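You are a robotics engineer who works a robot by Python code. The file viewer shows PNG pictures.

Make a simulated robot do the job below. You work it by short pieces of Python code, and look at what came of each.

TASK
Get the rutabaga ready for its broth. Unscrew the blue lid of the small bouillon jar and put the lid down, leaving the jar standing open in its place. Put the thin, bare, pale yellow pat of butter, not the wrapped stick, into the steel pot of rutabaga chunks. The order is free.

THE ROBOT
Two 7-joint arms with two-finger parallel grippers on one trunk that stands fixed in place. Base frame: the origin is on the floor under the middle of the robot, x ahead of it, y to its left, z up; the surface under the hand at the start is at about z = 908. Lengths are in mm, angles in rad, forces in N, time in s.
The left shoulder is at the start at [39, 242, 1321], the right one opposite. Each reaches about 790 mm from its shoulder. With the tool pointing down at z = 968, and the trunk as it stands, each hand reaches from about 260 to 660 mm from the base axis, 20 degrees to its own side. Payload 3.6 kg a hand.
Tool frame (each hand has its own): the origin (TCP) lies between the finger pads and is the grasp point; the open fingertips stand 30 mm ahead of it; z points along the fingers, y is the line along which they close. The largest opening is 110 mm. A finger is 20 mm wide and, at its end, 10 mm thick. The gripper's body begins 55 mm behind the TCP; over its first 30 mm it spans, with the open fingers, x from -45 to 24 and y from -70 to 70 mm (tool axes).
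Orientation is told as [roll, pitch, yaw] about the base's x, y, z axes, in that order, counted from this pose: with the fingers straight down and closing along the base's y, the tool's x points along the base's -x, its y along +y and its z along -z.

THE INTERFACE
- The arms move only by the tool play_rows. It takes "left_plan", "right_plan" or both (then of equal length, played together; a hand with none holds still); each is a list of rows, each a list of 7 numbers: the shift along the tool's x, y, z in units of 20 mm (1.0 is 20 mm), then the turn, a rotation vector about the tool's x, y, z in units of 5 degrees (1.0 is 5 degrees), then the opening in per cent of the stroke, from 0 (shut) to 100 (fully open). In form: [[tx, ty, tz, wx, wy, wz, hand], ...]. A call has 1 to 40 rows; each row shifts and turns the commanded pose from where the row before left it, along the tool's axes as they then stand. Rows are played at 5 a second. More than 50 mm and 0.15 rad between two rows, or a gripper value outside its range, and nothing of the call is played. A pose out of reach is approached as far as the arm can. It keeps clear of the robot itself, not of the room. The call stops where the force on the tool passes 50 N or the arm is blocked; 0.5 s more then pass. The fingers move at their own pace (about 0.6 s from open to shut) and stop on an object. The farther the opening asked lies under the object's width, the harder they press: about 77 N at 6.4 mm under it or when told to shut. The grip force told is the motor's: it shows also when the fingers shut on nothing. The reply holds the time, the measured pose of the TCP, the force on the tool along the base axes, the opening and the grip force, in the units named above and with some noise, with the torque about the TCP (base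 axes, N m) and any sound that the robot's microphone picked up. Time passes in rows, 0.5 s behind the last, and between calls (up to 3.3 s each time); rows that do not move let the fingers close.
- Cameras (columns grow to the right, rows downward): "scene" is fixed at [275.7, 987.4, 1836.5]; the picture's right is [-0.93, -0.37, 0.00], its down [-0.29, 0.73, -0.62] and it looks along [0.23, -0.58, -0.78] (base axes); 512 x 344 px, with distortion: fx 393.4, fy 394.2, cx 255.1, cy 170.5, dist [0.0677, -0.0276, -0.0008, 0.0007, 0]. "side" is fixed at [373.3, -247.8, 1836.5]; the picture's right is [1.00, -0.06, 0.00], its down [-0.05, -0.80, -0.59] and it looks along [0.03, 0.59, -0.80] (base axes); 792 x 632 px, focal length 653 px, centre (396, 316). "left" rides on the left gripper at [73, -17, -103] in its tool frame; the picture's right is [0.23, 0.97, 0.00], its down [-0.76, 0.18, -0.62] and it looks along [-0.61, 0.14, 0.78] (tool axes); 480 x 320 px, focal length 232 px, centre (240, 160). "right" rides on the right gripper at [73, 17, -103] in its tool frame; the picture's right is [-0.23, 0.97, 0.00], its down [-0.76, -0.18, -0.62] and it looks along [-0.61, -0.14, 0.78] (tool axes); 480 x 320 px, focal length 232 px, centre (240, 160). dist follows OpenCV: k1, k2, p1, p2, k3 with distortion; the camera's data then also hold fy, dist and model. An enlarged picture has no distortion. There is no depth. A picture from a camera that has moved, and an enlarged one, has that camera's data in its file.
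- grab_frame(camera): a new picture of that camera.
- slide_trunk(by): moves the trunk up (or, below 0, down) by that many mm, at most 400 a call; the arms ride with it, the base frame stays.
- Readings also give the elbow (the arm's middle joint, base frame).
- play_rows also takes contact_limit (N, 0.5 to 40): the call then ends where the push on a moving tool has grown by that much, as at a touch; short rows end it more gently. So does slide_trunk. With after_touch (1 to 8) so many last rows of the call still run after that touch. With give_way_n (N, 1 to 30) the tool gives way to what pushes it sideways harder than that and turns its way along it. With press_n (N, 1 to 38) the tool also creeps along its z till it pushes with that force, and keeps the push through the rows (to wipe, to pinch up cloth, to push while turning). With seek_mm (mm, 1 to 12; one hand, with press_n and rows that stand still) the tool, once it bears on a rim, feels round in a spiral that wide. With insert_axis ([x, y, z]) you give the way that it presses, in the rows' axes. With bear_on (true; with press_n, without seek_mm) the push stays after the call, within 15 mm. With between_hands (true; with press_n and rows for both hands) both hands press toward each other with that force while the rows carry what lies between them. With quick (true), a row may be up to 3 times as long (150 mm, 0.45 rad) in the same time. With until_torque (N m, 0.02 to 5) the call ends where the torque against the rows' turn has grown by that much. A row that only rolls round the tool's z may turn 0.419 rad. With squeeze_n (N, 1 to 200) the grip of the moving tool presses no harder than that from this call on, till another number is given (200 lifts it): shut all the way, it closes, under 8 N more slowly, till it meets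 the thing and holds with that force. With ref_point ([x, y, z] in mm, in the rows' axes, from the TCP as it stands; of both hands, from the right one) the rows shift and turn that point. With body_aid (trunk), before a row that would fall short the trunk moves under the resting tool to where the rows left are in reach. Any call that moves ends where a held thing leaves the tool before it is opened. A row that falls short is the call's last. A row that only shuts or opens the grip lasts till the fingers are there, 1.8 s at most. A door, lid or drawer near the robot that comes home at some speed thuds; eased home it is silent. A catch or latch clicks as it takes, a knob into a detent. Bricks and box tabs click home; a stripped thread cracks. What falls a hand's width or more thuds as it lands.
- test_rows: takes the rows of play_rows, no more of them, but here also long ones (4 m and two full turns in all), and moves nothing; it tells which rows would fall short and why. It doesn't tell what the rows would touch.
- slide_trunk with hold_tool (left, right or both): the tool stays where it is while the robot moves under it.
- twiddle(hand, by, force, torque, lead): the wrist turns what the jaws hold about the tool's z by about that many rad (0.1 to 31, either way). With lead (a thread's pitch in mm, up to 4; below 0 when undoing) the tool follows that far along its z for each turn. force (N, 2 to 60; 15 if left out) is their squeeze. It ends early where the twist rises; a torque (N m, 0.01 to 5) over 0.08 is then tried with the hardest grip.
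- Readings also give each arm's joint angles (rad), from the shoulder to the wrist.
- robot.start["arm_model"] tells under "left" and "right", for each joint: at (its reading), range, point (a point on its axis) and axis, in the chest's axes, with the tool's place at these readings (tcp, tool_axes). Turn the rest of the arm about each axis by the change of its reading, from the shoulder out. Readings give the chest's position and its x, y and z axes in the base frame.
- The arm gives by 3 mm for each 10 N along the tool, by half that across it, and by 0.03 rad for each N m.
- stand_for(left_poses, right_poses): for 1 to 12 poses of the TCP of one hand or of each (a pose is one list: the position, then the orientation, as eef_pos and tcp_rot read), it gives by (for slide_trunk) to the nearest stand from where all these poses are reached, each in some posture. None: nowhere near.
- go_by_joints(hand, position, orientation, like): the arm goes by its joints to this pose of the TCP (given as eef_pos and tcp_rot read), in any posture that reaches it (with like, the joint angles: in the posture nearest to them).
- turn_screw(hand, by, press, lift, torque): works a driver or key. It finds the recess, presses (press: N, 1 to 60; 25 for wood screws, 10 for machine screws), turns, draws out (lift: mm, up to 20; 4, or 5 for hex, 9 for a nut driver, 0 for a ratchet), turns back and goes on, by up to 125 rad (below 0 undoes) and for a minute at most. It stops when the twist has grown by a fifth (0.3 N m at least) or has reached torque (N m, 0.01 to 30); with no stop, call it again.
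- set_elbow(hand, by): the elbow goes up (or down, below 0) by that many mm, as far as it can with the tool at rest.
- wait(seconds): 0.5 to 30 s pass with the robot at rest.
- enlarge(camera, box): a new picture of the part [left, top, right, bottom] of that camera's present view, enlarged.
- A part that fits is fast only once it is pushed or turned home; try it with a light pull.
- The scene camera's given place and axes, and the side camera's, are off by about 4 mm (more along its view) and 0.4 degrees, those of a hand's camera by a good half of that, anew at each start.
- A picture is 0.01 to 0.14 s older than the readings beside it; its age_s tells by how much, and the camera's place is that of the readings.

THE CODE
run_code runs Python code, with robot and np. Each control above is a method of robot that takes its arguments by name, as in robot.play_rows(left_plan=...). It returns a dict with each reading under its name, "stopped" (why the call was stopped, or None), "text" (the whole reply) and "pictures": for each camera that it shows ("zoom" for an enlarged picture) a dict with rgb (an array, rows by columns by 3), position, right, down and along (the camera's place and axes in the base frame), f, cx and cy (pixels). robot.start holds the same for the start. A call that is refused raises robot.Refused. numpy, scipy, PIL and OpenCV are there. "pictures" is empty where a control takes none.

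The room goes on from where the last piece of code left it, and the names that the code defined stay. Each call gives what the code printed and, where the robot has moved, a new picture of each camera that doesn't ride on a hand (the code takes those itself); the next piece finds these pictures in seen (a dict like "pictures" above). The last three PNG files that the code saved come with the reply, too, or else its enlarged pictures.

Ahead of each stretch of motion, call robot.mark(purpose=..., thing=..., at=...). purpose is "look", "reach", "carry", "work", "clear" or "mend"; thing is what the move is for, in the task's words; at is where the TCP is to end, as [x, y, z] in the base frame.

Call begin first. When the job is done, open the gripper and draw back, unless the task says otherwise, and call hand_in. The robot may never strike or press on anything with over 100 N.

Request:
begin()

```text
The code runs in /workdir/runs/start0.
t: 0.0
left_eef_pos: [383.1, 403.0, 1336.1]
left_tcp_rot: [0.001, 0.0, 0.002]
left_ft_force: [0.2, -0.3, 1.2]
left_ft_torque: [0.02, -0.02, 0.0]
left_width: 110.2
left_grasp_force: 0.0
left_joint angles: [-0.098, 2.307, 0.258, 1.744, 2.861, -1.806, 0.869]
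left_elbow: [100.8, 466.4, 1527.6]
right_eef_pos: [407.9, 57.1, 1261.7]
right_tcp_rot: [0.0, 0.001, -0.002]
right_ft_force: [-0.5, -0.1, 0.4]
right_ft_torque: [0.01, -0.01, 0.0]
right_width: 109.9
right_grasp_force: 0.2
right_joint angles: [2.047, 0.028, -1.672, 1.433, -1.738, 1.878, -2.365]
right_elbow: [328.6, -222.2, 1445.0]
trunk travel left (down, up): [-435.0, 328.0]
chest position: [19.9, -0.7, 1321.3]
chest axes: [[0.9985, 0.0, -0.0543], [0.0, 1.0, -0.0002], [0.0543, 0.0002, 0.9985]]
at 0 s; pictures: scene, side
```

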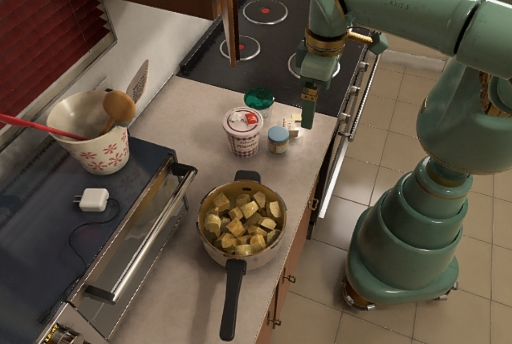

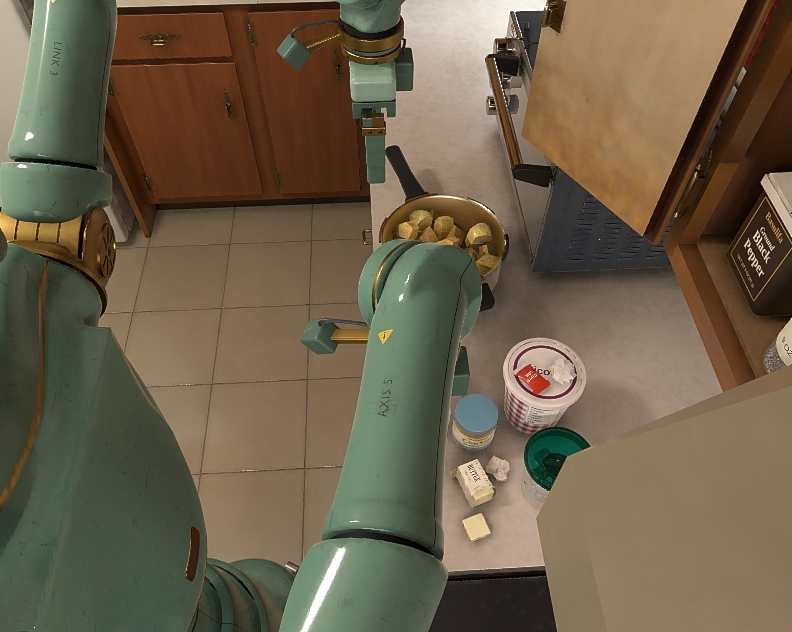

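```python
from PIL import Image
import cv2, json
print(robot.start.keys())
print(robot.start['arm_model'])
for k,v in robot.start['pictures'].items():
    print(k,{a:b for a,b in v.items() if a!='rgb'})
def save(p,name):
    Image.fromarray(np.asarray(p['rgb']).astype(np.uint8)).save(name)
zs=robot.enlarge(camera='side',box=[420,320,620,580])['pictures']['zoom']
save(zs,'zs.png')
zc=robot.enlarge(camera='scene',box=[210,70,330,170])['pictures']['zoom']
save(zc,'zc.png')
hr=robot.grab_frame(camera='right')['pictures']['right']
hl=robot.grab_frame(camera='left')['pictures']['left']
Image.fromarray(np.vstack([hr['rgb'],hl['rgb']]).astype(np.uint8)).resize((960,1280)).save('h.png')
for v in (zs,zc,hr,hl):
    print(v['rgb'].shape,{a:b for a,b in v.items() if a!='rgb'})
```

```text
dict_keys(['stopped', 'text', 't', 'left_eef_pos', 'left_tcp_rot', 'left_ft_force', 'left_ft_torque', 'left_width', 'left_grasp_force', 'left_joint angles', 'left_elbow', 'right_eef_pos', 'right_tcp_rot', 'right_ft_force', 'right_ft_torque', 'right_width', 'right_grasp_force', 'right_joint angles', 'right_elbow', 'trunk travel left (down, up)', 'chest position', 'chest axes', 'pictures', 'arm_model'])
{'left': {'at': [-0.09844, 2.3068, 0.25866, 1.74323, 2.8599, -1.80711, 0.86848], 'range': [[-1.15192, 2.96706], [-0.40143, 2.56563], [-2.56563, 2.56563], [0.03491, 2.51327], [-2.86234, 2.86234], [-2.86234, 2.86234], [-3.00197, 3.00197]], 'point': [[19.5, 173.4, 0.3], [19.5, 241.4, 0.3], [25.6, 310.8, 62.8], [68.5, 467.6, 211.5], [163.3, 460.7, 229.2], [350.3, 402.7, 224.9], [353.4, 402.8, 170.0]], 'axis': [[0.0, -1.0, -0.0002], [0.9952, 0.0, -0.0978], [-0.0657, -0.741, -0.6683], [0.1845, 0.6492, -0.7379], [-0.9549, 0.2963, 0.022], [-0.6871, -0.5604, 0.4624], [-0.0554, -0.0007, 0.9985]], 'slides': [False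, False, False, False, False, False, False], 'tcp': [360.8, 402.9, 35.2], 'tool_axes': [[-0.9985, -0.0011, -0.0554], [-0.0012, 1.0, 0.0006], [0.0554, 0.0007, -0.9985]]}, 'right': {'at': [2.04745, 0.02862, -1.67237, 1.43257, -1.73922, 1.87763, -2.36422], 'range': [[-1.15192, 2.96706], [-0.40143, 2.56563], [-2.56563, 2.56563], [0.03491, 2.51327], [-2.86234, 2.86234], [-2.86234, 2.86234], [-3.00197, 3.00197]], 'point': [[19.5, -174.0, 0.2], [19.5, -242.0, 0.2], [102.6, -244.7, 43.1], [298.6, -222.0, 141.2], [341.8, -136.4, 153.5], [379.7, 55.7, 151.0], [382.7, 55.8, 96.1]], 'axis': [[0.0, -1.0, -0.0002], [0.4592, 0.0002, -0.8883], [0.888, -0.0287, 0.459], [-0.4542, 0.1012, 0.8851], [0.1936, 0.981, -0.0128], [-0.5796, 0.6173, -0.532], [0.054, 0.0005, -0.9985]], 'slides': [False, False, False, False, False, False, False], 'tcp': [390.0, 55.8, -38.7], 'tool_axes': [[-0.9985, -0.0003, -0.054], [-0.0003, 1.0, 0.0005], [0.054, 0.0005, -0.9985]]}}
scene {'position': array([ 275.7,  987.4, 1836.5]), 'right': array([-0.9277, -0.3734,  0.    ]), 'down': array([-0.2929,  0.7277, -0.6202]), 'along': array([ 0.2316, -0.5753, -0.7844]), 'f': 393.4, 'cx': 255.1, 'cy': 170.5, 'fy': 394.2, 'dist': array([ 0.0677, -0.0276, -0.0008,  0.0007,  0.    ]), 'model': 'radial', 'age_s': 0.037}
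right {'position': array([ 335.6,   73.4, 1363.7]), 'right': array([2.266e-01, 9.740e-01, 8.000e-04]), 'down': array([ 0.7614, -0.1777,  0.6235]), 'along': array([ 0.6074, -0.1406, -0.7819]), 'f': 232.5, 'cx': 240.0, 'cy': 160.0, 'age_s': 0.048}
left {'position': array([ 309.2,  387.6, 1438.9]), 'right': array([-0.2288,  0.9735, -0.0014]), 'down': array([0.7607, 0.1797, 0.6238]), 'along': array([ 0.6074,  0.1417, -0.7816]), 'f': 232.5, 'cx': 240.0, 'cy': 160.0, 'age_s': 0.051}
side {'position': array([ 373.3, -247.8, 1836.5]), 'right': array([ 0.9983, -0.0576,  0.    ]), 'down': array([-0.0464, -0.8028, -0.5944]), 'along': array([ 0.0343,  0.5934, -0.8042]), 'f': 652.6, 'cx': 396.0, 'cy': 316.0, 'age_s': 0.054}
(632, 792, 3) {'position': array([ 373.3, -247.8, 1836.5]), 'right': array([ 0.9983, -0.0576,  0.    ]), 'down': array([-0.0464, -0.8028, -0.5944]), 'along': array([ 0.0343,  0.5934, -0.8042]), 'f': 1586.3, 'cx': 94.6, 'cy': -9.7, 'age_s': 0.054}
(346, 512, 3) {'position': array([ 275.7,  987.4, 1836.5]), 'right': array([-0.9277, -0.3734,  0.    ]), 'down': array([-0.2929,  0.7277, -0.6202]), 'along': array([ 0.2316, -0.5753, -0.7844]), 'f': 1368.4, 'cx': 204.5, 'cy': 347.2, 'age_s': 0.037}
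(320, 480, 3) {'position': array([ 335.6,   73.4, 1363.7]), 'right': array([2.266e-01, 9.740e-01, 8.000e-04]), 'down': array([ 0.7614, -0.1777,  0.6235]), 'along': array([ 0.6074, -0.1406, -0.7819]), 'f': 232.5, 'cx': 240.0, 'cy': 160.0, 'age_s': 0.048}
(320, 480, 3) {'position': array([ 309.2,  387.6, 1438.9]), 'right': array([-0.2288,  0.9735, -0.0014]), 'down': array([0.7607, 0.1797, 0.6238]), 'along': array([ 0.6074,  0.1417, -0.7816]), 'f': 232.5, 'cx': 240.0, 'cy': 160.0, 'age_s': 0.051}
at 0 s; pictures: zs.png, zc.png, h.png
```

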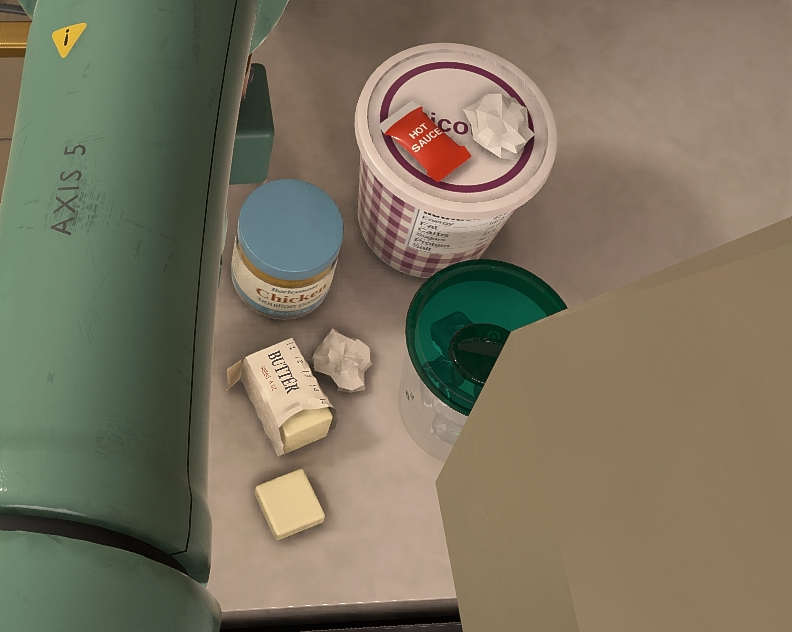

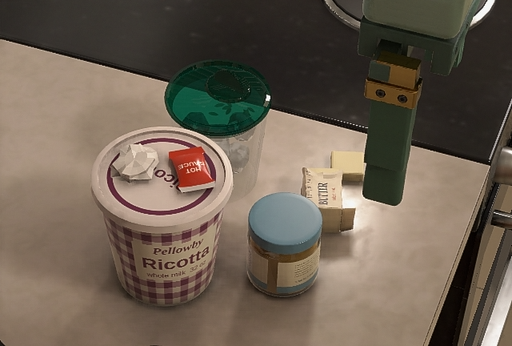

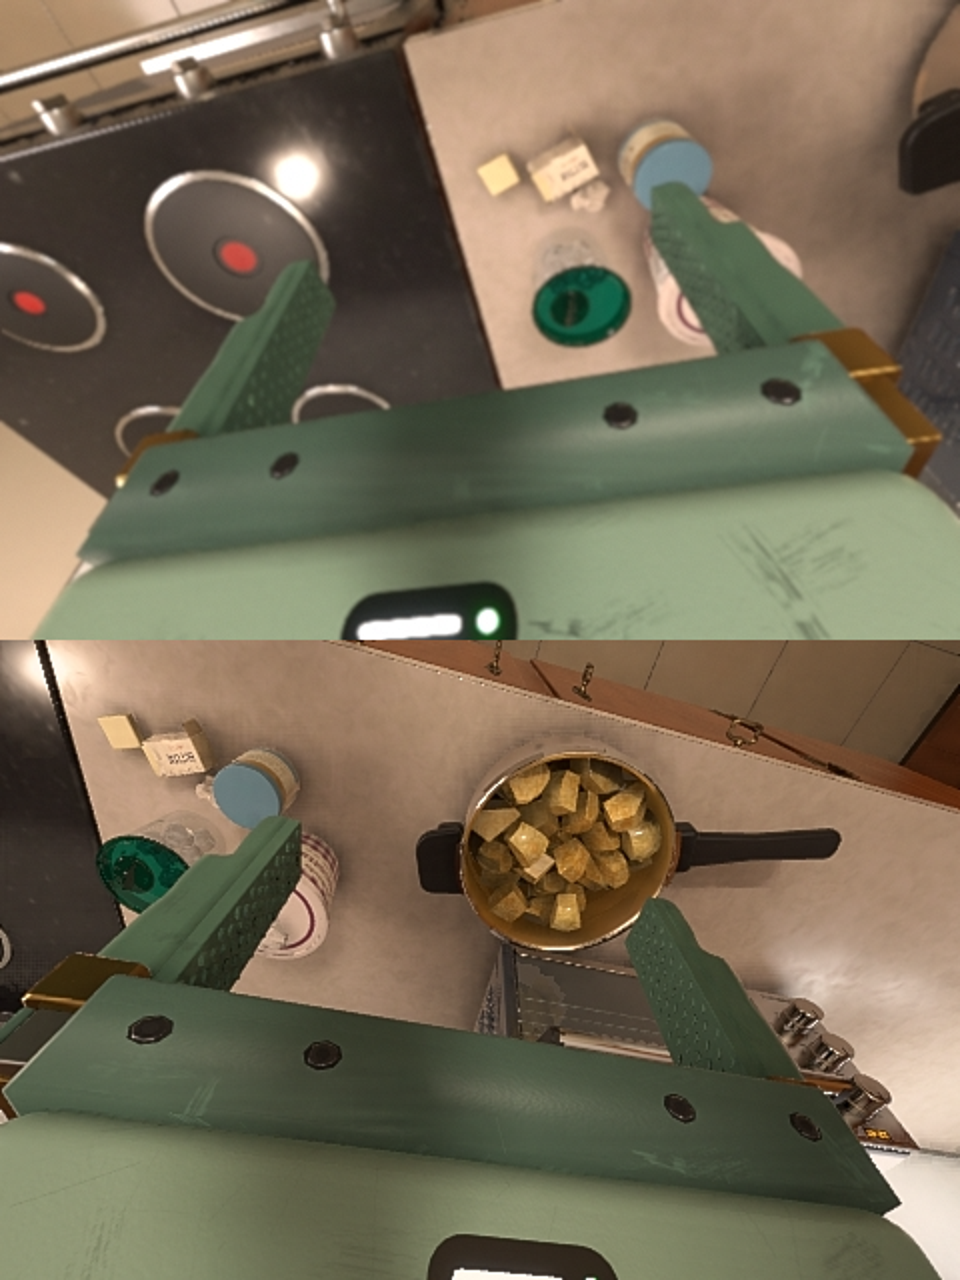

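```python
def ray(p,u,v):
    if 'dist' in p:
        K=np.array([[p['f'],0,p['cx']],[0,p['fy'],p['cy']],[0,0,1.]])
        x,y=cv2.undistortPoints(np.array([[[u,v]]],float),K,np.array(p['dist']))[0,0]
    else:
        x=(u-p['cx'])/p['f']; y=(v-p['cy'])/p['f']
    d=np.array(p['along'])+x*np.array(p['right'])+y*np.array(p['down'])
    return np.array(p['position'],float),d/np.linalg.norm(d)
def onz(p,u,v,z):
    o,d=ray(p,u,v); return o+d*(z-o[2])/d[2]
def tri(obs):
    A=np.zeros((3,3));b=np.zeros(3);rs=[]
    for p,u,v in obs:
        o,d=ray(p,u,v);M=np.eye(3)-np.outer(d,d);A+=M;b+=M@o;rs.append((o,M))
    X=np.linalg.solve(A,b)
    return X.round(1),[round(float(np.linalg.norm(M@(X-o))),1) for o,M in rs]
def proj(p,X):
    X=np.atleast_2d(np.array(X,float))-p['position']
    z=X@p['along'];x=X@p['right']/z;y=X@p['down']/z
    if 'dist' in p:
        k1,k2,p1,p2,k3=p['dist'];r2=x*x+y*y;f=1+k1*r2+k2*r2**2+k3*r2**3
        x,y=x*f+2*p1*x*y+p2*(r2+2*x*x),y*f+p1*(r2+2*y*y)+2*p2*x*y
    return np.stack([p['cx']+p['f']*x,p['cy']+p.get('fy',p['f'])*y],1)
S0=robot.start['pictures']
print('lid',tri([(zs,290,226),(zc,285,218),(hl,247/2,(795-640)/2),(hr,673/2,174/2)]))
print('lid',tri([(zs,290,226),(zc,285,218)]))
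print('pat',tri([(zs,290,502),(hl,118/2,(733-640)/2),(hr,498/2,175/2)]))
print('ric',tri([(zs,456,124),(zc,163,172)]))
print('green',tri([(zs,490,338),(zc,218,95),(hr,582/2,306/2),(hl,145/2,(873-640)/2)]))
z1=robot.enlarge(camera='side',box=[420,380,552,486])['pictures']['zoom'];save(z1,'z1.png')
z2=robot.enlarge(camera='side',box=[420,450,552,556])['pictures']['zoom'];save(z2,'z2.png')
z3=robot.enlarge(camera='left',box=[35,20,185,120])['pictures']['zoom']
z4=robot.enlarge(camera='right',box=[225,45,375,145])['pictures']['zoom']
z5=robot.enlarge(camera='scene',box=[240,105,325,162])['pictures']['zoom']
print(z3['rgb'].shape,z4['rgb'].shape,z5['rgb'].shape)
im=Image.new('RGB',(1024,2000))
im.paste(Image.fromarray(z3['rgb']).resize((960,640)),(0,0))
im.paste(Image.fromarray(z4['rgb']).resize((960,640)),(0,640))
im.paste(Image.fromarray(z5['rgb']).resize((1024,2*z5['rgb'].shape[0])),(0,1280))
im.save('z3.png')
```

```text
lid (array([517.5, 199.9, 978.8]), [1.0, 0.5, 0.8, 0.7])
lid (array([517.6, 200.8, 979.2]), [0.1, 0.1])
pat (array([505.4,  52.5, 923.4]), [1.6, 0.9, 1.1])
ric (array([ 616.1,  235.8, 1030.3]), [0.5, 0.5])
green (array([ 613.8,  107.2, 1011.1]), [1.1, 3.0, 1.2, 4.8])
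(320, 480, 3) (320, 480, 3) (346, 512, 3)
at 0 s; pictures: z1.png, z2.png, z3.png
```

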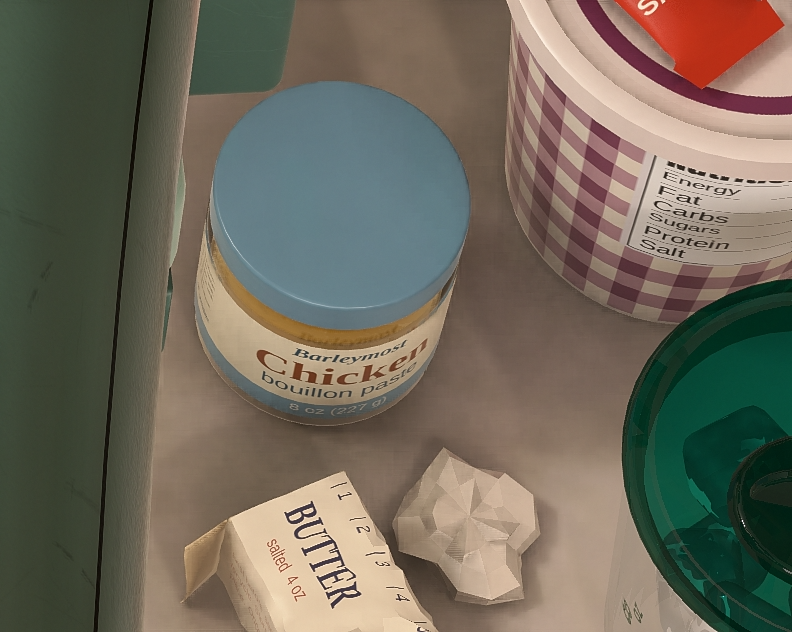

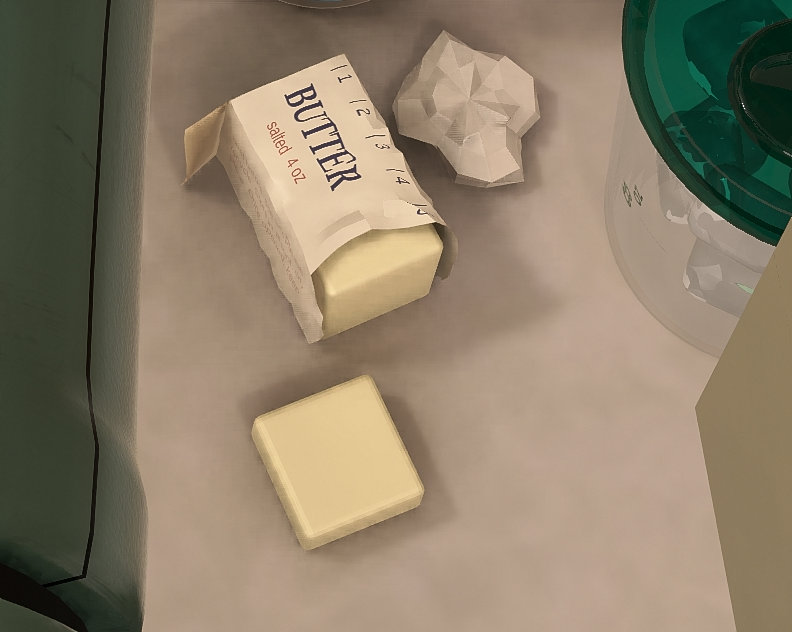

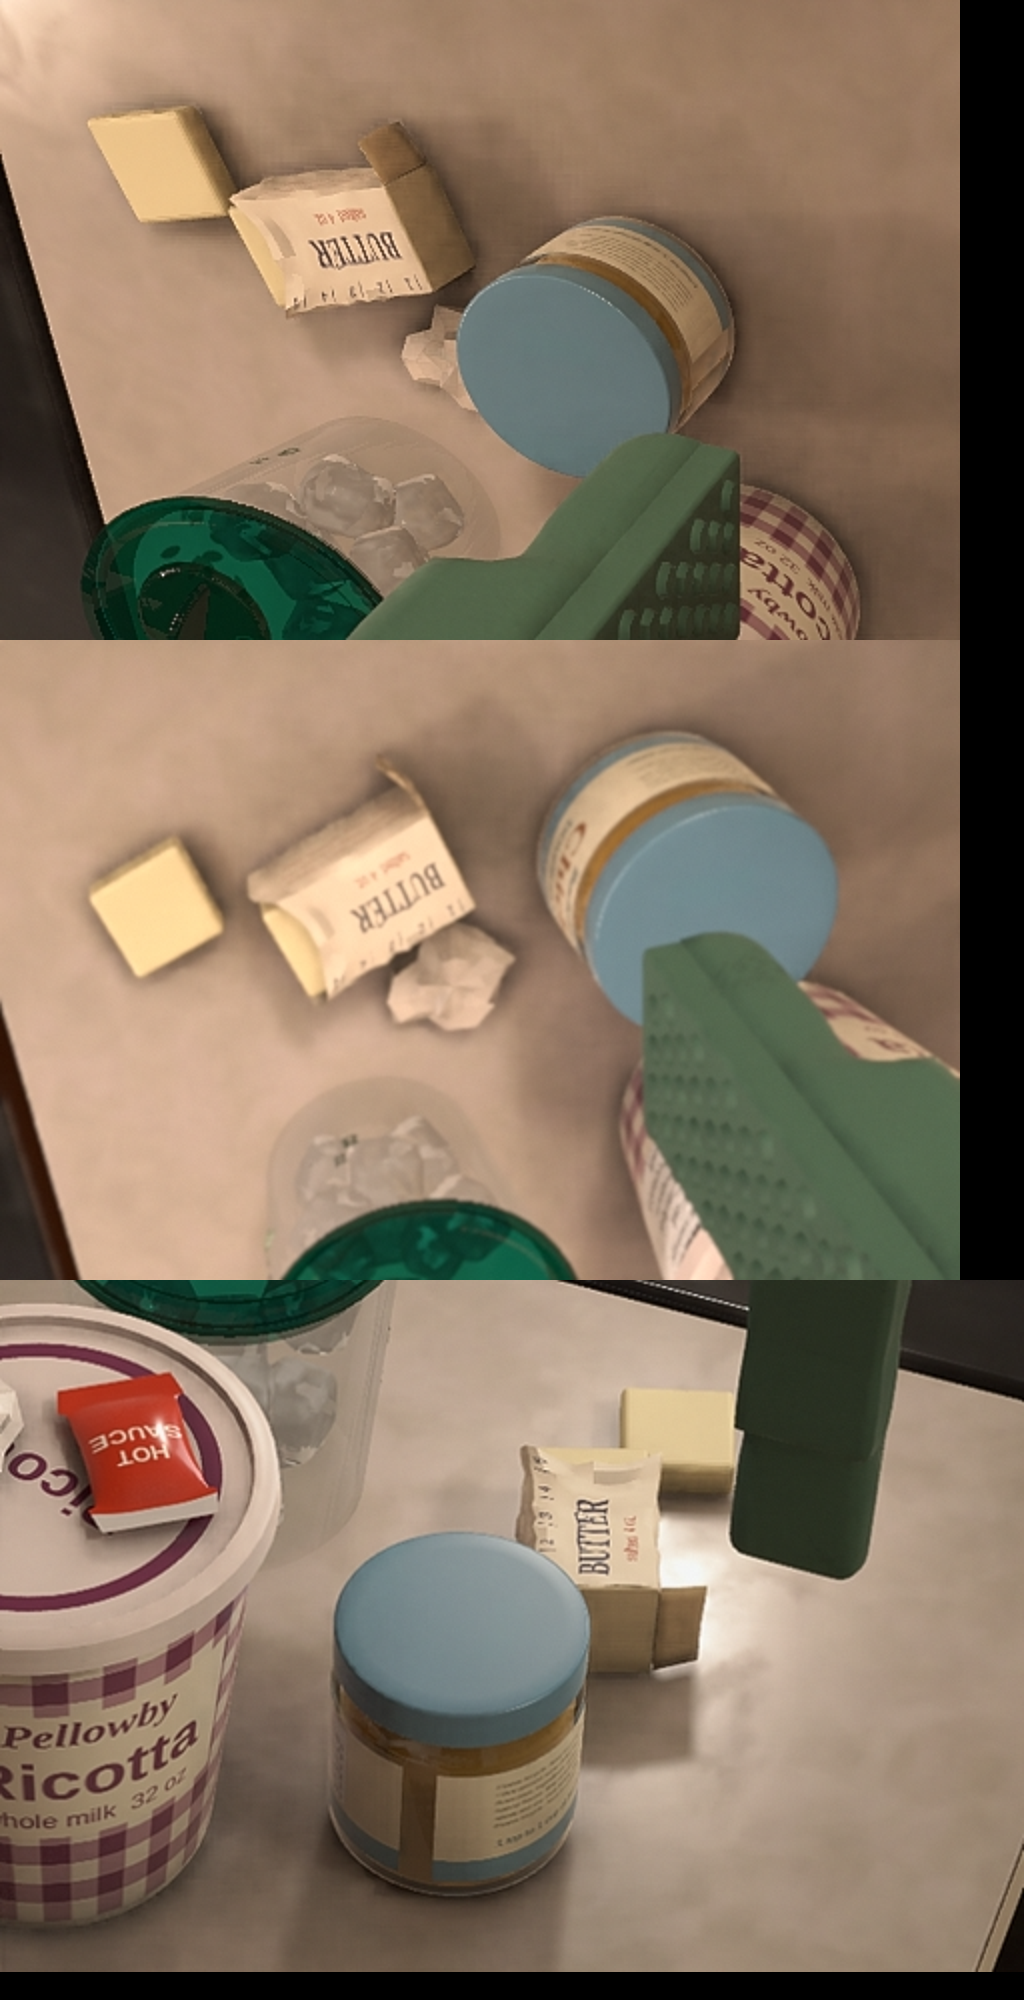

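```python
for n,a,b,c in [('A',(253,418),(176,114),(178,845)),('B',(370,375),(230,215),(224,930)),('C',(424,490),(140,221),(137,978)),('D',(304,538),(88,122),(90,893))]:
    print(n,tri([(z2,*a),(z3,b[0]/2,b[1]/2),(z4,c[0]/2,(c[1]-640)/2)]), onz(z2,*a,918).round(1),onz(z3,b[0]/2,b[1]/2,918).round(1),onz(z4,c[0]/2,(c[1]-640)/2,918).round(1))
print('C scene',tri([(z2,424,490),(z5,622/2,(1389-1280)/2)]))
print('lid',tri([(z1,341,195),(z3,563/2,376/2),(z5,462/2,(1623-1280)/2),(z4,714/2,(925-640)/2)]))
print('lid edges',onz(z1,211,200,978),onz(z1,471,200,978),onz(z1,340,81,978),onz(z1,340,308,978))
print('jar bottom',onz(z1,322,427,908),onz(z1,195,310,908),onz(z5,455/2,(1897-1280)/2,908))
print('stick',tri([(z2,344,54),(z3,432/2,290/2),(z4,473/2,(908-640)/2)]),tri([(z2,229,101),(z3,386/2,183/2),(z4,424/2,(808-640)/2),(z5,660/2,(1590-1280)/2)]))
print('flap',tri([(z2,185,130),(z3,360/2,143/2),(z5,706/2,(1586-1280)/2)]),onz(z2,183,186,908))
print('stick front',onz(z2,308,343,908),onz(z2,430,293,908),onz(z2,312,275,942),onz(z2,442,225,942))
print('paper',onz(z2,470,110,925))
print('ric edges',onz(zs,355,125,1030),onz(zs,557,125,1030))
print('green edges',onz(zs,405,330,1011),onz(zs,490,260,1011))
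sd=S0['side'];sc=S0['scene']
print('pot',tri([(sc,242,217),(hl,568/2,(851-640)/2),(sd,443,246)]))
print('counter front',onz(sd,372,215,908),onz(sc,300,225,908),onz(sc,337,118,908),onz(hr,403/2,40/2,908),onz(hr,500/2,388/2,908),onz(hl,400/2,25/2,908))
print('door corner',tri([(sd,522,131),(sc,233,66)]))
z6=robot.enlarge(camera='scene',box=[160,160,330,275])['pictures']['zoom']
z7=robot.enlarge(camera='side',box=[350,140,590,330])['pictures']['zoom'];save(z7,'z7.png')
Image.fromarray(z6['rgb']).resize((1024,2*z6['rgb'].shape[0])).save('z6.png')
Image.fromarray(sc['rgb']).resize((1536,1032),Image.LANCZOS).save('sc.png')
```

```text
A (array([486.7,  63.2, 923.1]), [2.0, 0.7, 1.6]) [485.3  64.4 918. ] [488.9  60.5 918. ] [490.1  63.  918. ]
B (array([515.8,  72.2, 921.6]), [1.7, 0.7, 1.7]) [514.6  73.1 918. ] [517.2  70.8 918. ] [519.   71.8 918. ]
C (array([524.3,  43.5, 922.6]), [1.5, 0.9, 1.9]) [523.6  45.  918. ] [526.   41.5 918. ] [528.2  42.3 918. ]
D (array([495.5,  34.7, 921.8]), [2.1, 1.1, 1.3]) [493.9  35.5 918. ] [497.7  32.8 918. ] [498.3  34.1 918. ]
C scene (array([523.4,  44.8, 918.6]), [0.1, 0.1])
lid (array([518.9, 199.7, 980.2]), [1.1, 0.9, 2.4, 2.7])
lid edges [486.324975   202.28620167 978.        ] [550.45172817 198.5862107  978.        ] [522.5438776  233.85757256 978.        ] [514.29878784 171.2872955  978.        ]
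jar bottom [516.76501795 172.27083536 908.        ] [487.75527222 207.07583631 908.        ] [505.98682631 227.71384763 908.        ]
stick (array([516.6, 143.9, 943.6]), [1.5, 0.8, 1.9]) (array([486.2, 133.8, 940.5]), [1.1, 0.8, 2.1, 2.2])
flap (array([474.9, 128.2, 940.4]), [0.5, 2.0, 1.5]) [475.98728482 127.04337854 908.        ]
stick front [502.12208944  85.36839469 908.        ] [533.63661062  96.12678453 908.        ] [500.43353801  89.51841959 942.        ] [533.05771505 100.01466322 942.        ]
paper [547.39560058 135.76009797 925.        ]
ric edges [ 556.58843946  238.90380205 1030.        ] [ 676.54703938  231.98242034 1030.        ]
green edges [ 568.00737074  115.73696533 1011.        ] [ 624.2957692   155.76044038 1011.        ]
pot (array([497.7, 521.3, 994.8]), [2.4, 4.3, 2.3])
counter front [379.51557684 690.55165473 908.        ] [366.99412324 435.19608294 908.        ] [379.08905688  -3.13930359 908.        ] [379.45827521  -3.32624279 908.        ] [816.24201221  -8.87017453 908.        ] [383.24382483 324.55287886 908.        ]
door corner (array([ 563.5,  388.6, 1337.8]), [1.7, 1.7])
at 0 s; pictures: z7.png, z6.png, sc.png
```

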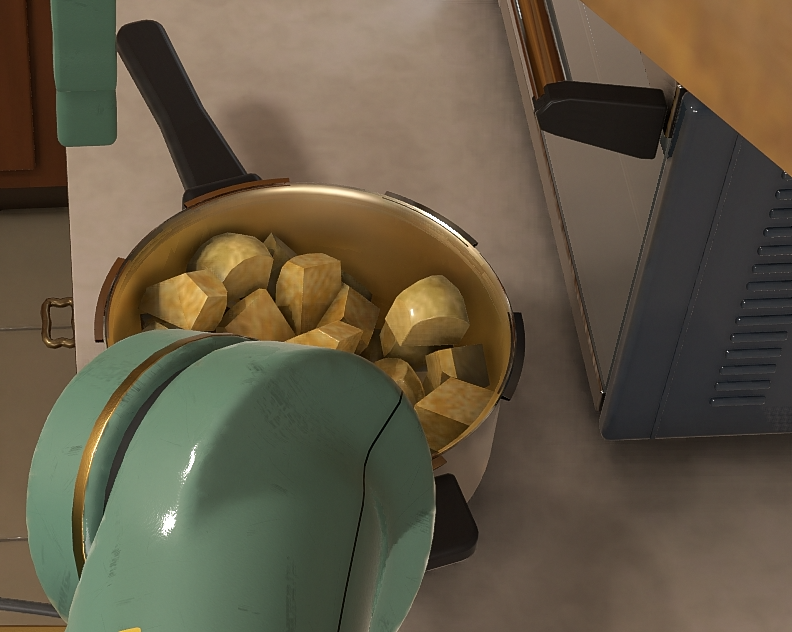

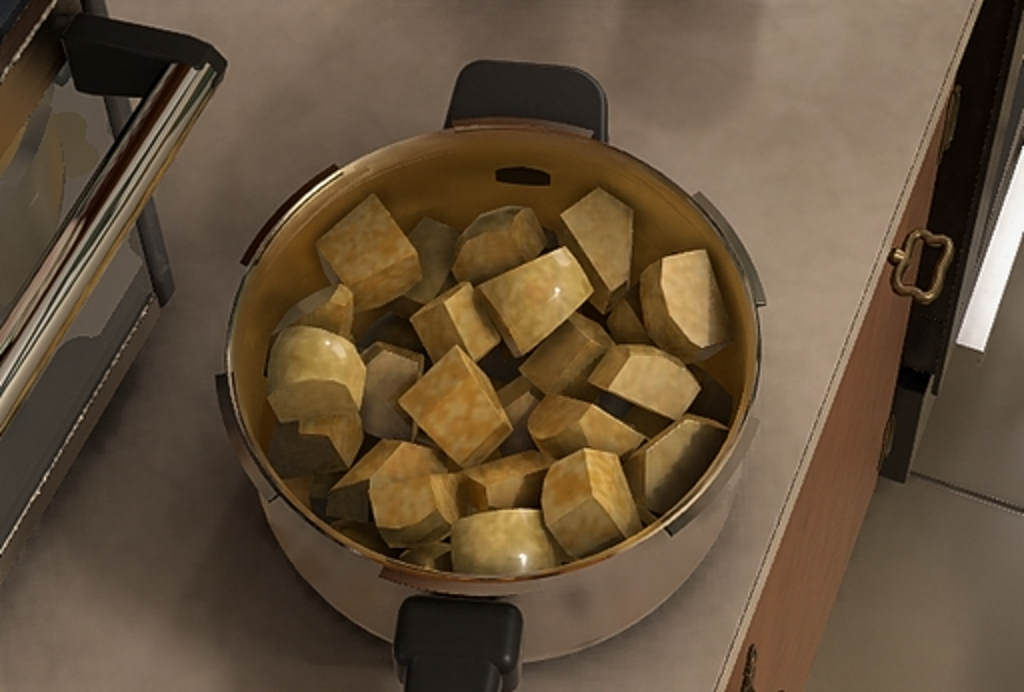

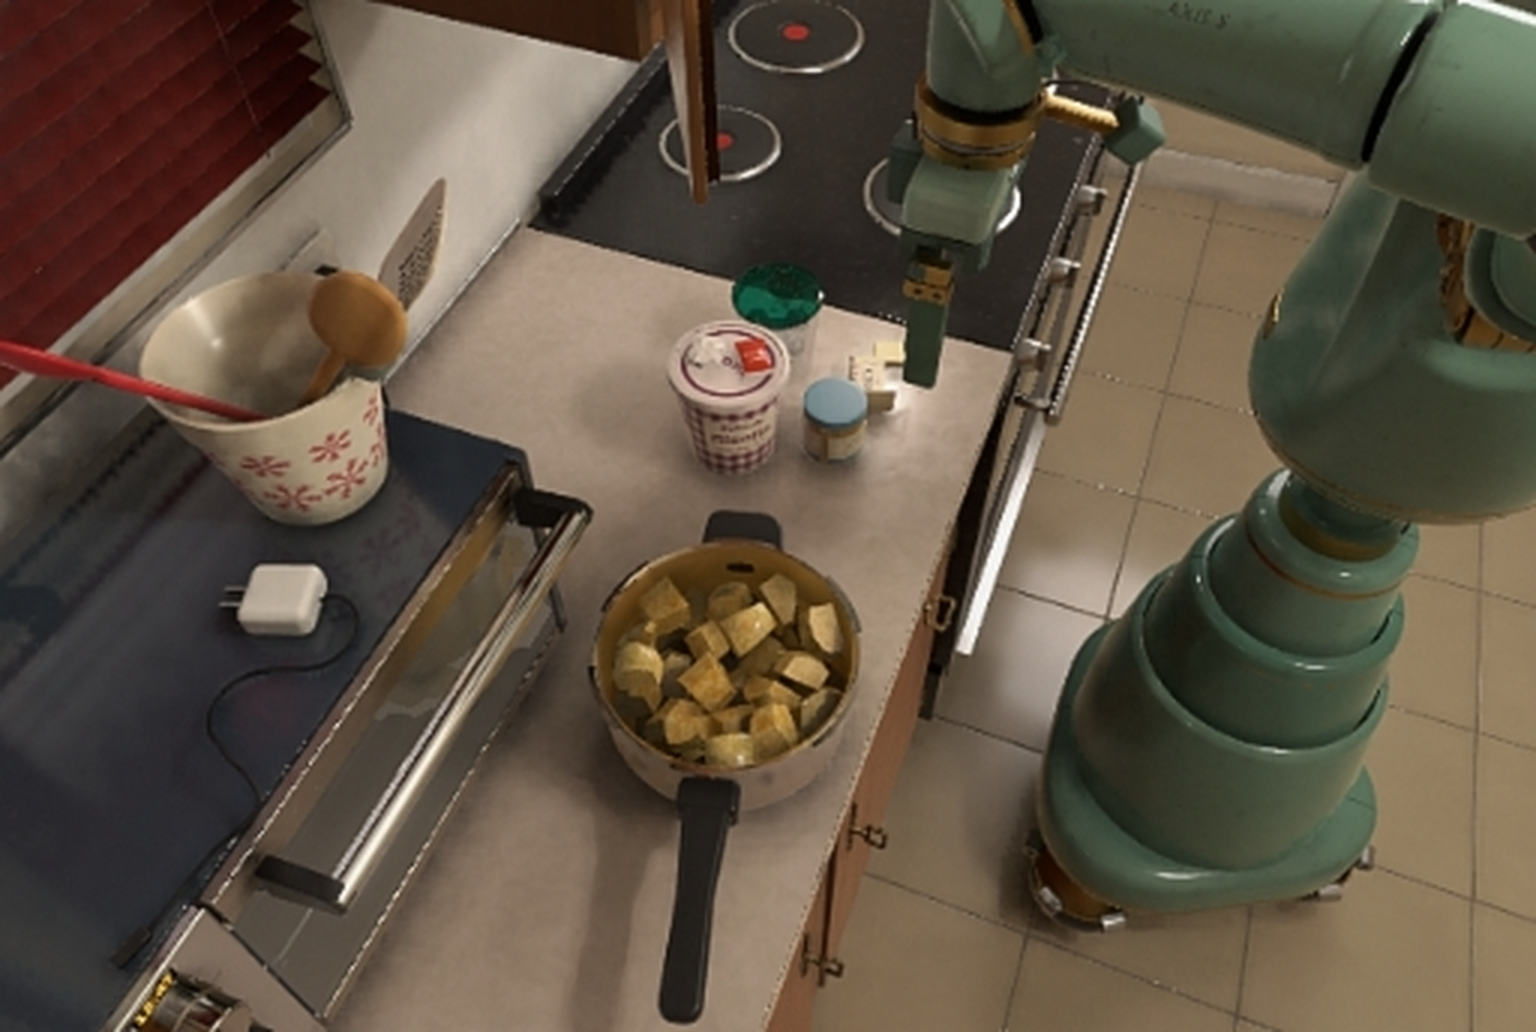

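```python
from scipy.spatial.transform import Rotation as Rot, Slerp
R0=np.diag([-1.,1,-1])
def rpy2R(r): return Rot.from_euler('xyz',r).as_matrix()@R0
def R2rpy(R): return Rot.from_matrix(R@R0.T).as_euler('xyz')
def Rdown(yawdeg): return rpy2R([0,0,np.radians(yawdeg)])
def Rside(headdeg,incl): return rpy2R([0,-np.radians(90-incl),np.radians(headdeg)])
print(Rside(0,20).round(2))
def pose(p,R): return [float(a) for a in p]+[float(a) for a in R2rpy(R)]
for nm,kw in [('R lid',dict(right_poses=[pose([518,200,996],Rdown(20))])),
              ('L lid',dict(left_poses=[pose([518,200,996],Rdown(20)),pose([505,53,940],Rdown(107)),pose([498,521,1030],Rdown(90))])),
              ('L lid',dict(left_poses=[pose([518,200,996],Rdown(20)),pose([505,53,940],Rdown(-73)),pose([498,521,1030],Rdown(0))])),
              ('R hold 20',dict(right_poses=[pose([508,196,940],Rside(20,20))])),
              ('R hold 0',dict(right_poses=[pose([508,200,940],Rside(0,20))])),
              ('R hold -15',dict(right_poses=[pose([508,203,940],Rside(-15,20))])),
              ('R hold -30',dict(right_poses=[pose([509,205,940],Rside(-30,20))])),
              ('L hold -30',dict(left_poses=[pose([509,205,940],Rside(-30,20))]))]:
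    try: print(nm,robot.stand_for(**kw)['text'])
    except Exception as e: print(nm,e)
g1=robot.enlarge(camera='side',box=[230,0,470,192])['pictures']['zoom'];save(g1,'g1.png')
g2=robot.enlarge(camera='scene',box=[240,0,440,135])['pictures']['zoom']
Image.fromarray(g2['rgb']).resize((1024,2*g2['rgb'].shape[0])).save('g2.png')
for y in (0,-10):
    o,d=ray(sd,537,515);print('hood',o+d*(y-o[1])/d[1])
    o,d=ray(sd,567,456);print('hood',o+d*(y-o[1])/d[1])
    o,d=ray(sd,790,368);print('hood',o+d*(y-o[1])/d[1])
print('door hinge',onz(sd,650,238,1338))
```

```text
[[-0.34  0.    0.94]
 [ 0.    1.    0.  ]
 [-0.94  0.   -0.34]]
R lid by: None
L lid by: 0.0
L lid by: 0.0
R hold 20 by: -200.0
R hold 0 by: None
R hold -15 by: None
R hold -30 by: None
L hold -30 by: 0.0
hood [5.47154281e+02 2.84217094e-14 1.11006129e+03]
hood [ 547.7788468     0.         1267.95223283]
hood [ 690.56164153    0.         1409.90660732]
hood [ 540.13837005  -10.         1139.37681051]
hood [ 540.73773111  -10.         1290.8960491 ]
hood [ 677.75850829  -10.         1427.12183705]
door hinge [ 664.58265007  205.67279325 1338.        ]
at 0 s; pictures: scene, side, g1.png, g2.png
```

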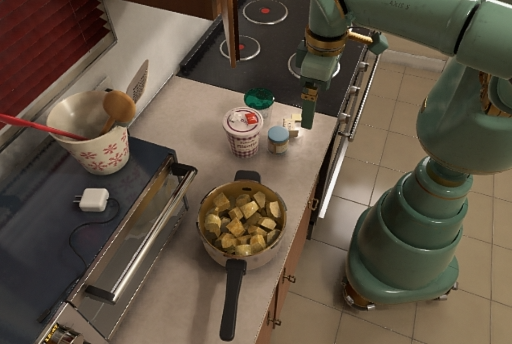

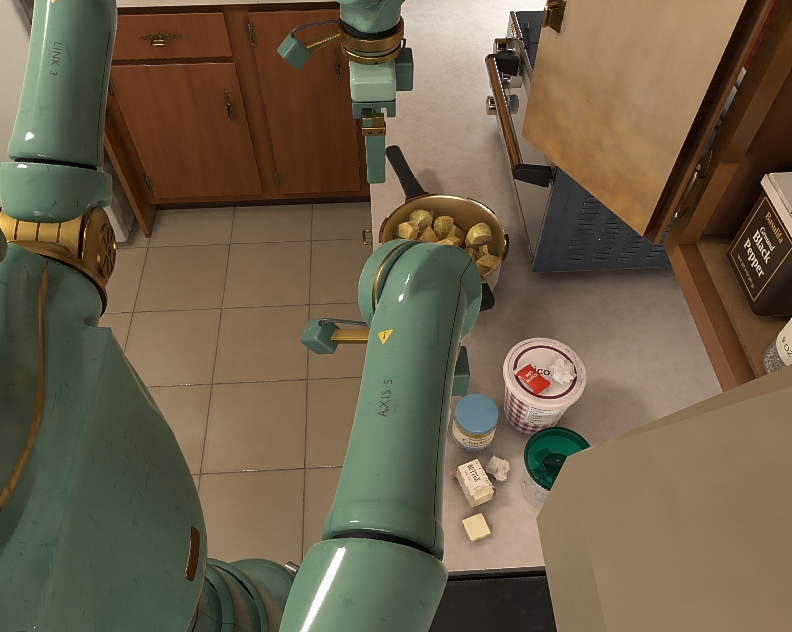

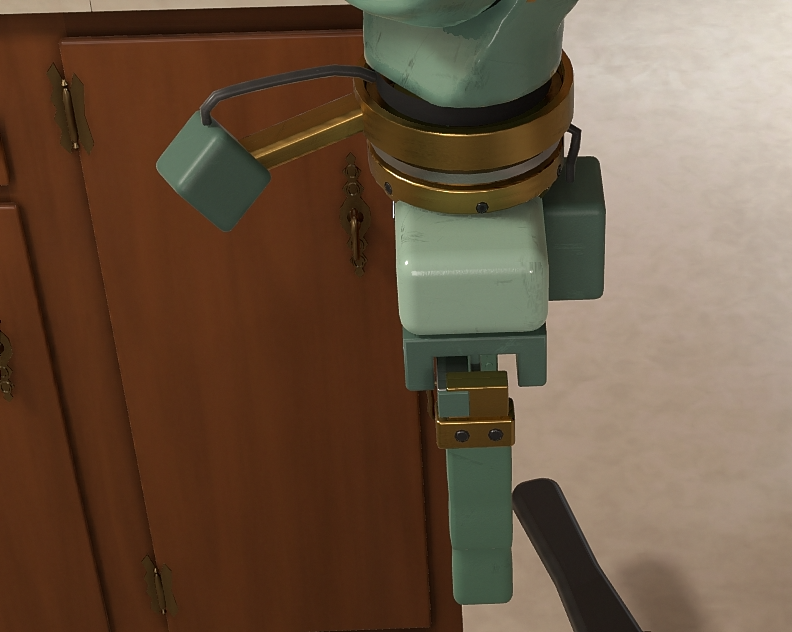

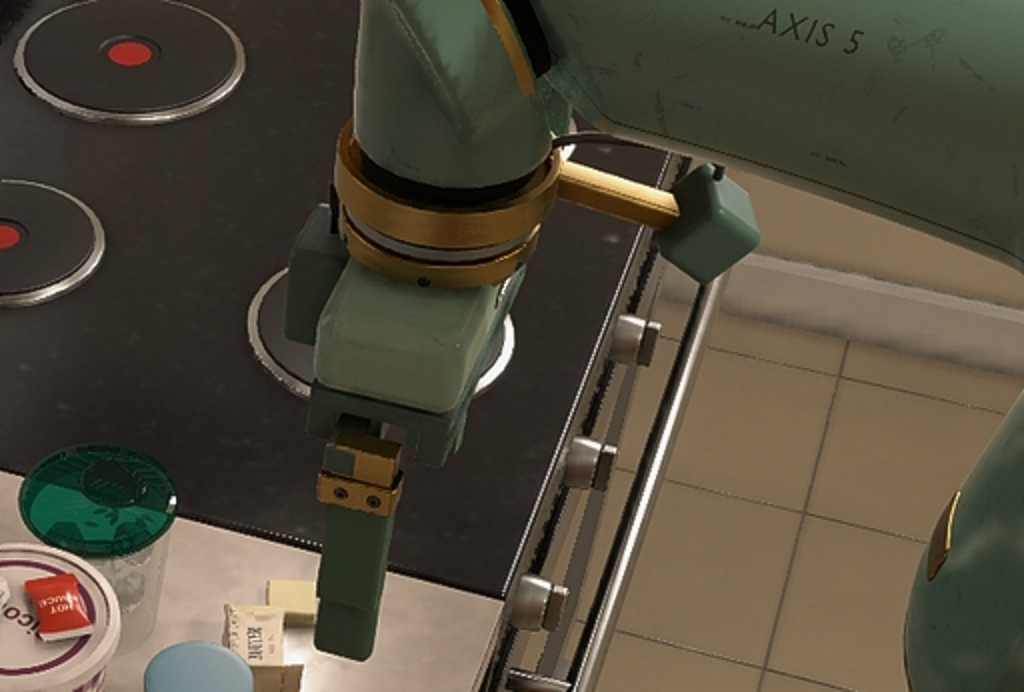

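```python
from scipy.optimize import least_squares
AM=robot.start['arm_model']
def fk(hand,q,chest,axes):
    m=AM[hand];Rm=np.eye(3);t=np.zeros(3);pts=[]
    for i in range(7):
        a=np.array(m['axis'][i]);a=a/np.linalg.norm(a);p=np.array(m['point'][i])
        pts.append(Rm@p+t)
        Ri=Rot.from_rotvec(a*(q[i]-m['at'][i])).as_matrix()
        t=t+Rm@(p-Ri@p);Rm=Rm@Ri
    C=np.array(axes).T
    return C@(Rm@np.array(m['tcp'])+t)+chest, C@Rm@np.array(m['tool_axes']).T,[C@p+chest for p in pts]
ch0=np.array(robot.start['chest position']);ax0=robot.start['chest axes']
for h in('left','right'):
    p,R,pts=fk(h,robot.start[h+'_joint angles'],ch0,ax0);print(p.round(1),np.array(pts).round(0).tolist())
J=np.array([518.5,200,938.])
def holdpose(head,incl,short,Jc=J):
    R=Rside(head,incl);return Jc-short*R[:,2],R
for head in (10,14,18,22,26,30,40):
  for incl in (15,):
    print(head,incl,[robot.stand_for(right_poses=[pose(*holdpose(head,incl,s))])['text'] for s in (15,30,75)])
# side box of gripper
for w in (15,20,25):
    o,d=ray(g1,603,297);a=o+d*(403-w-o[1])/d[1]
    o,d=ray(g2,287/2,335/2);b=o+d*(403+w-o[1])/d[1]
    print(w,(a-[383.1,403,1336.1]).round(1),(b-[383.1,403,1336.1]).round(1))
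print('cam',tri([(g1,213,170),(g2,707/2,224/2)])[0]-[383.1,403,1336.1])
for w in (50,55,60):
    o,d=ray(g1,546,386);a=o+d*(403-w-o[1])/d[1]
    o,d=ray(g2,306/2,430/2);b=o+d*(403+w-o[1])/d[1]
    print('rail',w,(a-[383.1,403,1336.1]).round(1),(b-[383.1,403,1336.1]).round(1))
o,d=ray(g1,482,603);print('tip',o+d*(403-65-o[1])/d[1]-[383.1,403,1336.1])
o,d=ray(g2,340/2,657/2);print('tip',o+d*(403+65-o[1])/d[1]-[383.1,403,1336.1])
print('oven handle',tri([(z7,540,105),(z6,215/2,62/2)]))
```

```text
[ 381.9  401.9 1336.7] [[39.0, 173.0, 1321.0], [39.0, 241.0, 1320.0], [49.0, 310.0, 1383.0], [100.0, 467.0, 1529.0], [195.0, 460.0, 1541.0], [382.0, 402.0, 1527.0], [382.0, 402.0, 1472.0]]
[ 406.6   55.4 1261.3] [[39.0, -175.0, 1320.0], [39.0, -243.0, 1320.0], [125.0, -245.0, 1359.0], [326.0, -222.0, 1446.0], [369.0, -137.0, 1456.0], [407.0, 55.0, 1451.0], [407.0, 55.0, 1396.0]]
10 15 ['by: -200.0', 'by: -200.0', 'by: -200.0']
14 15 ['by: -200.0', 'by: -200.0', 'by: -100.0']
18 15 ['by: -200.0', 'by: -200.0', 'by: -100.0']
22 15 ['by: -200.0', 'by: -200.0', 'by: -100.0']
26 15 ['by: -200.0', 'by: -200.0', 'by: -100.0']
30 15 ['by: -200.0', 'by: -100.0', 'by: -100.0']
40 15 ['by: -200.0', 'by: -100.0', 'by: -100.0']
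15 [ 45.9 -15.   62.8] [43.8 15.  60.9]
20 [ 45.5 -20.   66.2] [42.4 20.  64.7]
25 [ 45.  -25.   69.7] [41.1 25.  68.6]
cam [-80.8 -18.  116.1]
rail 50 [ 24.5 -50.   53.6] [24.7 50.  51.8]
rail 55 [ 24.2 -55.   57.3] [23.4 55.  56. ]
rail 60 [ 23.9 -60.   61. ] [22.2 60.  60.2]
tip [  0.50974068 -65.         -27.22983365]
tip [ -0.96360722  65.         -33.30314684]
oven handle (array([ 602.4,  531.2, 1148.3]), [0.7, 0.7])
at 0 s; pictures: scene, side
```

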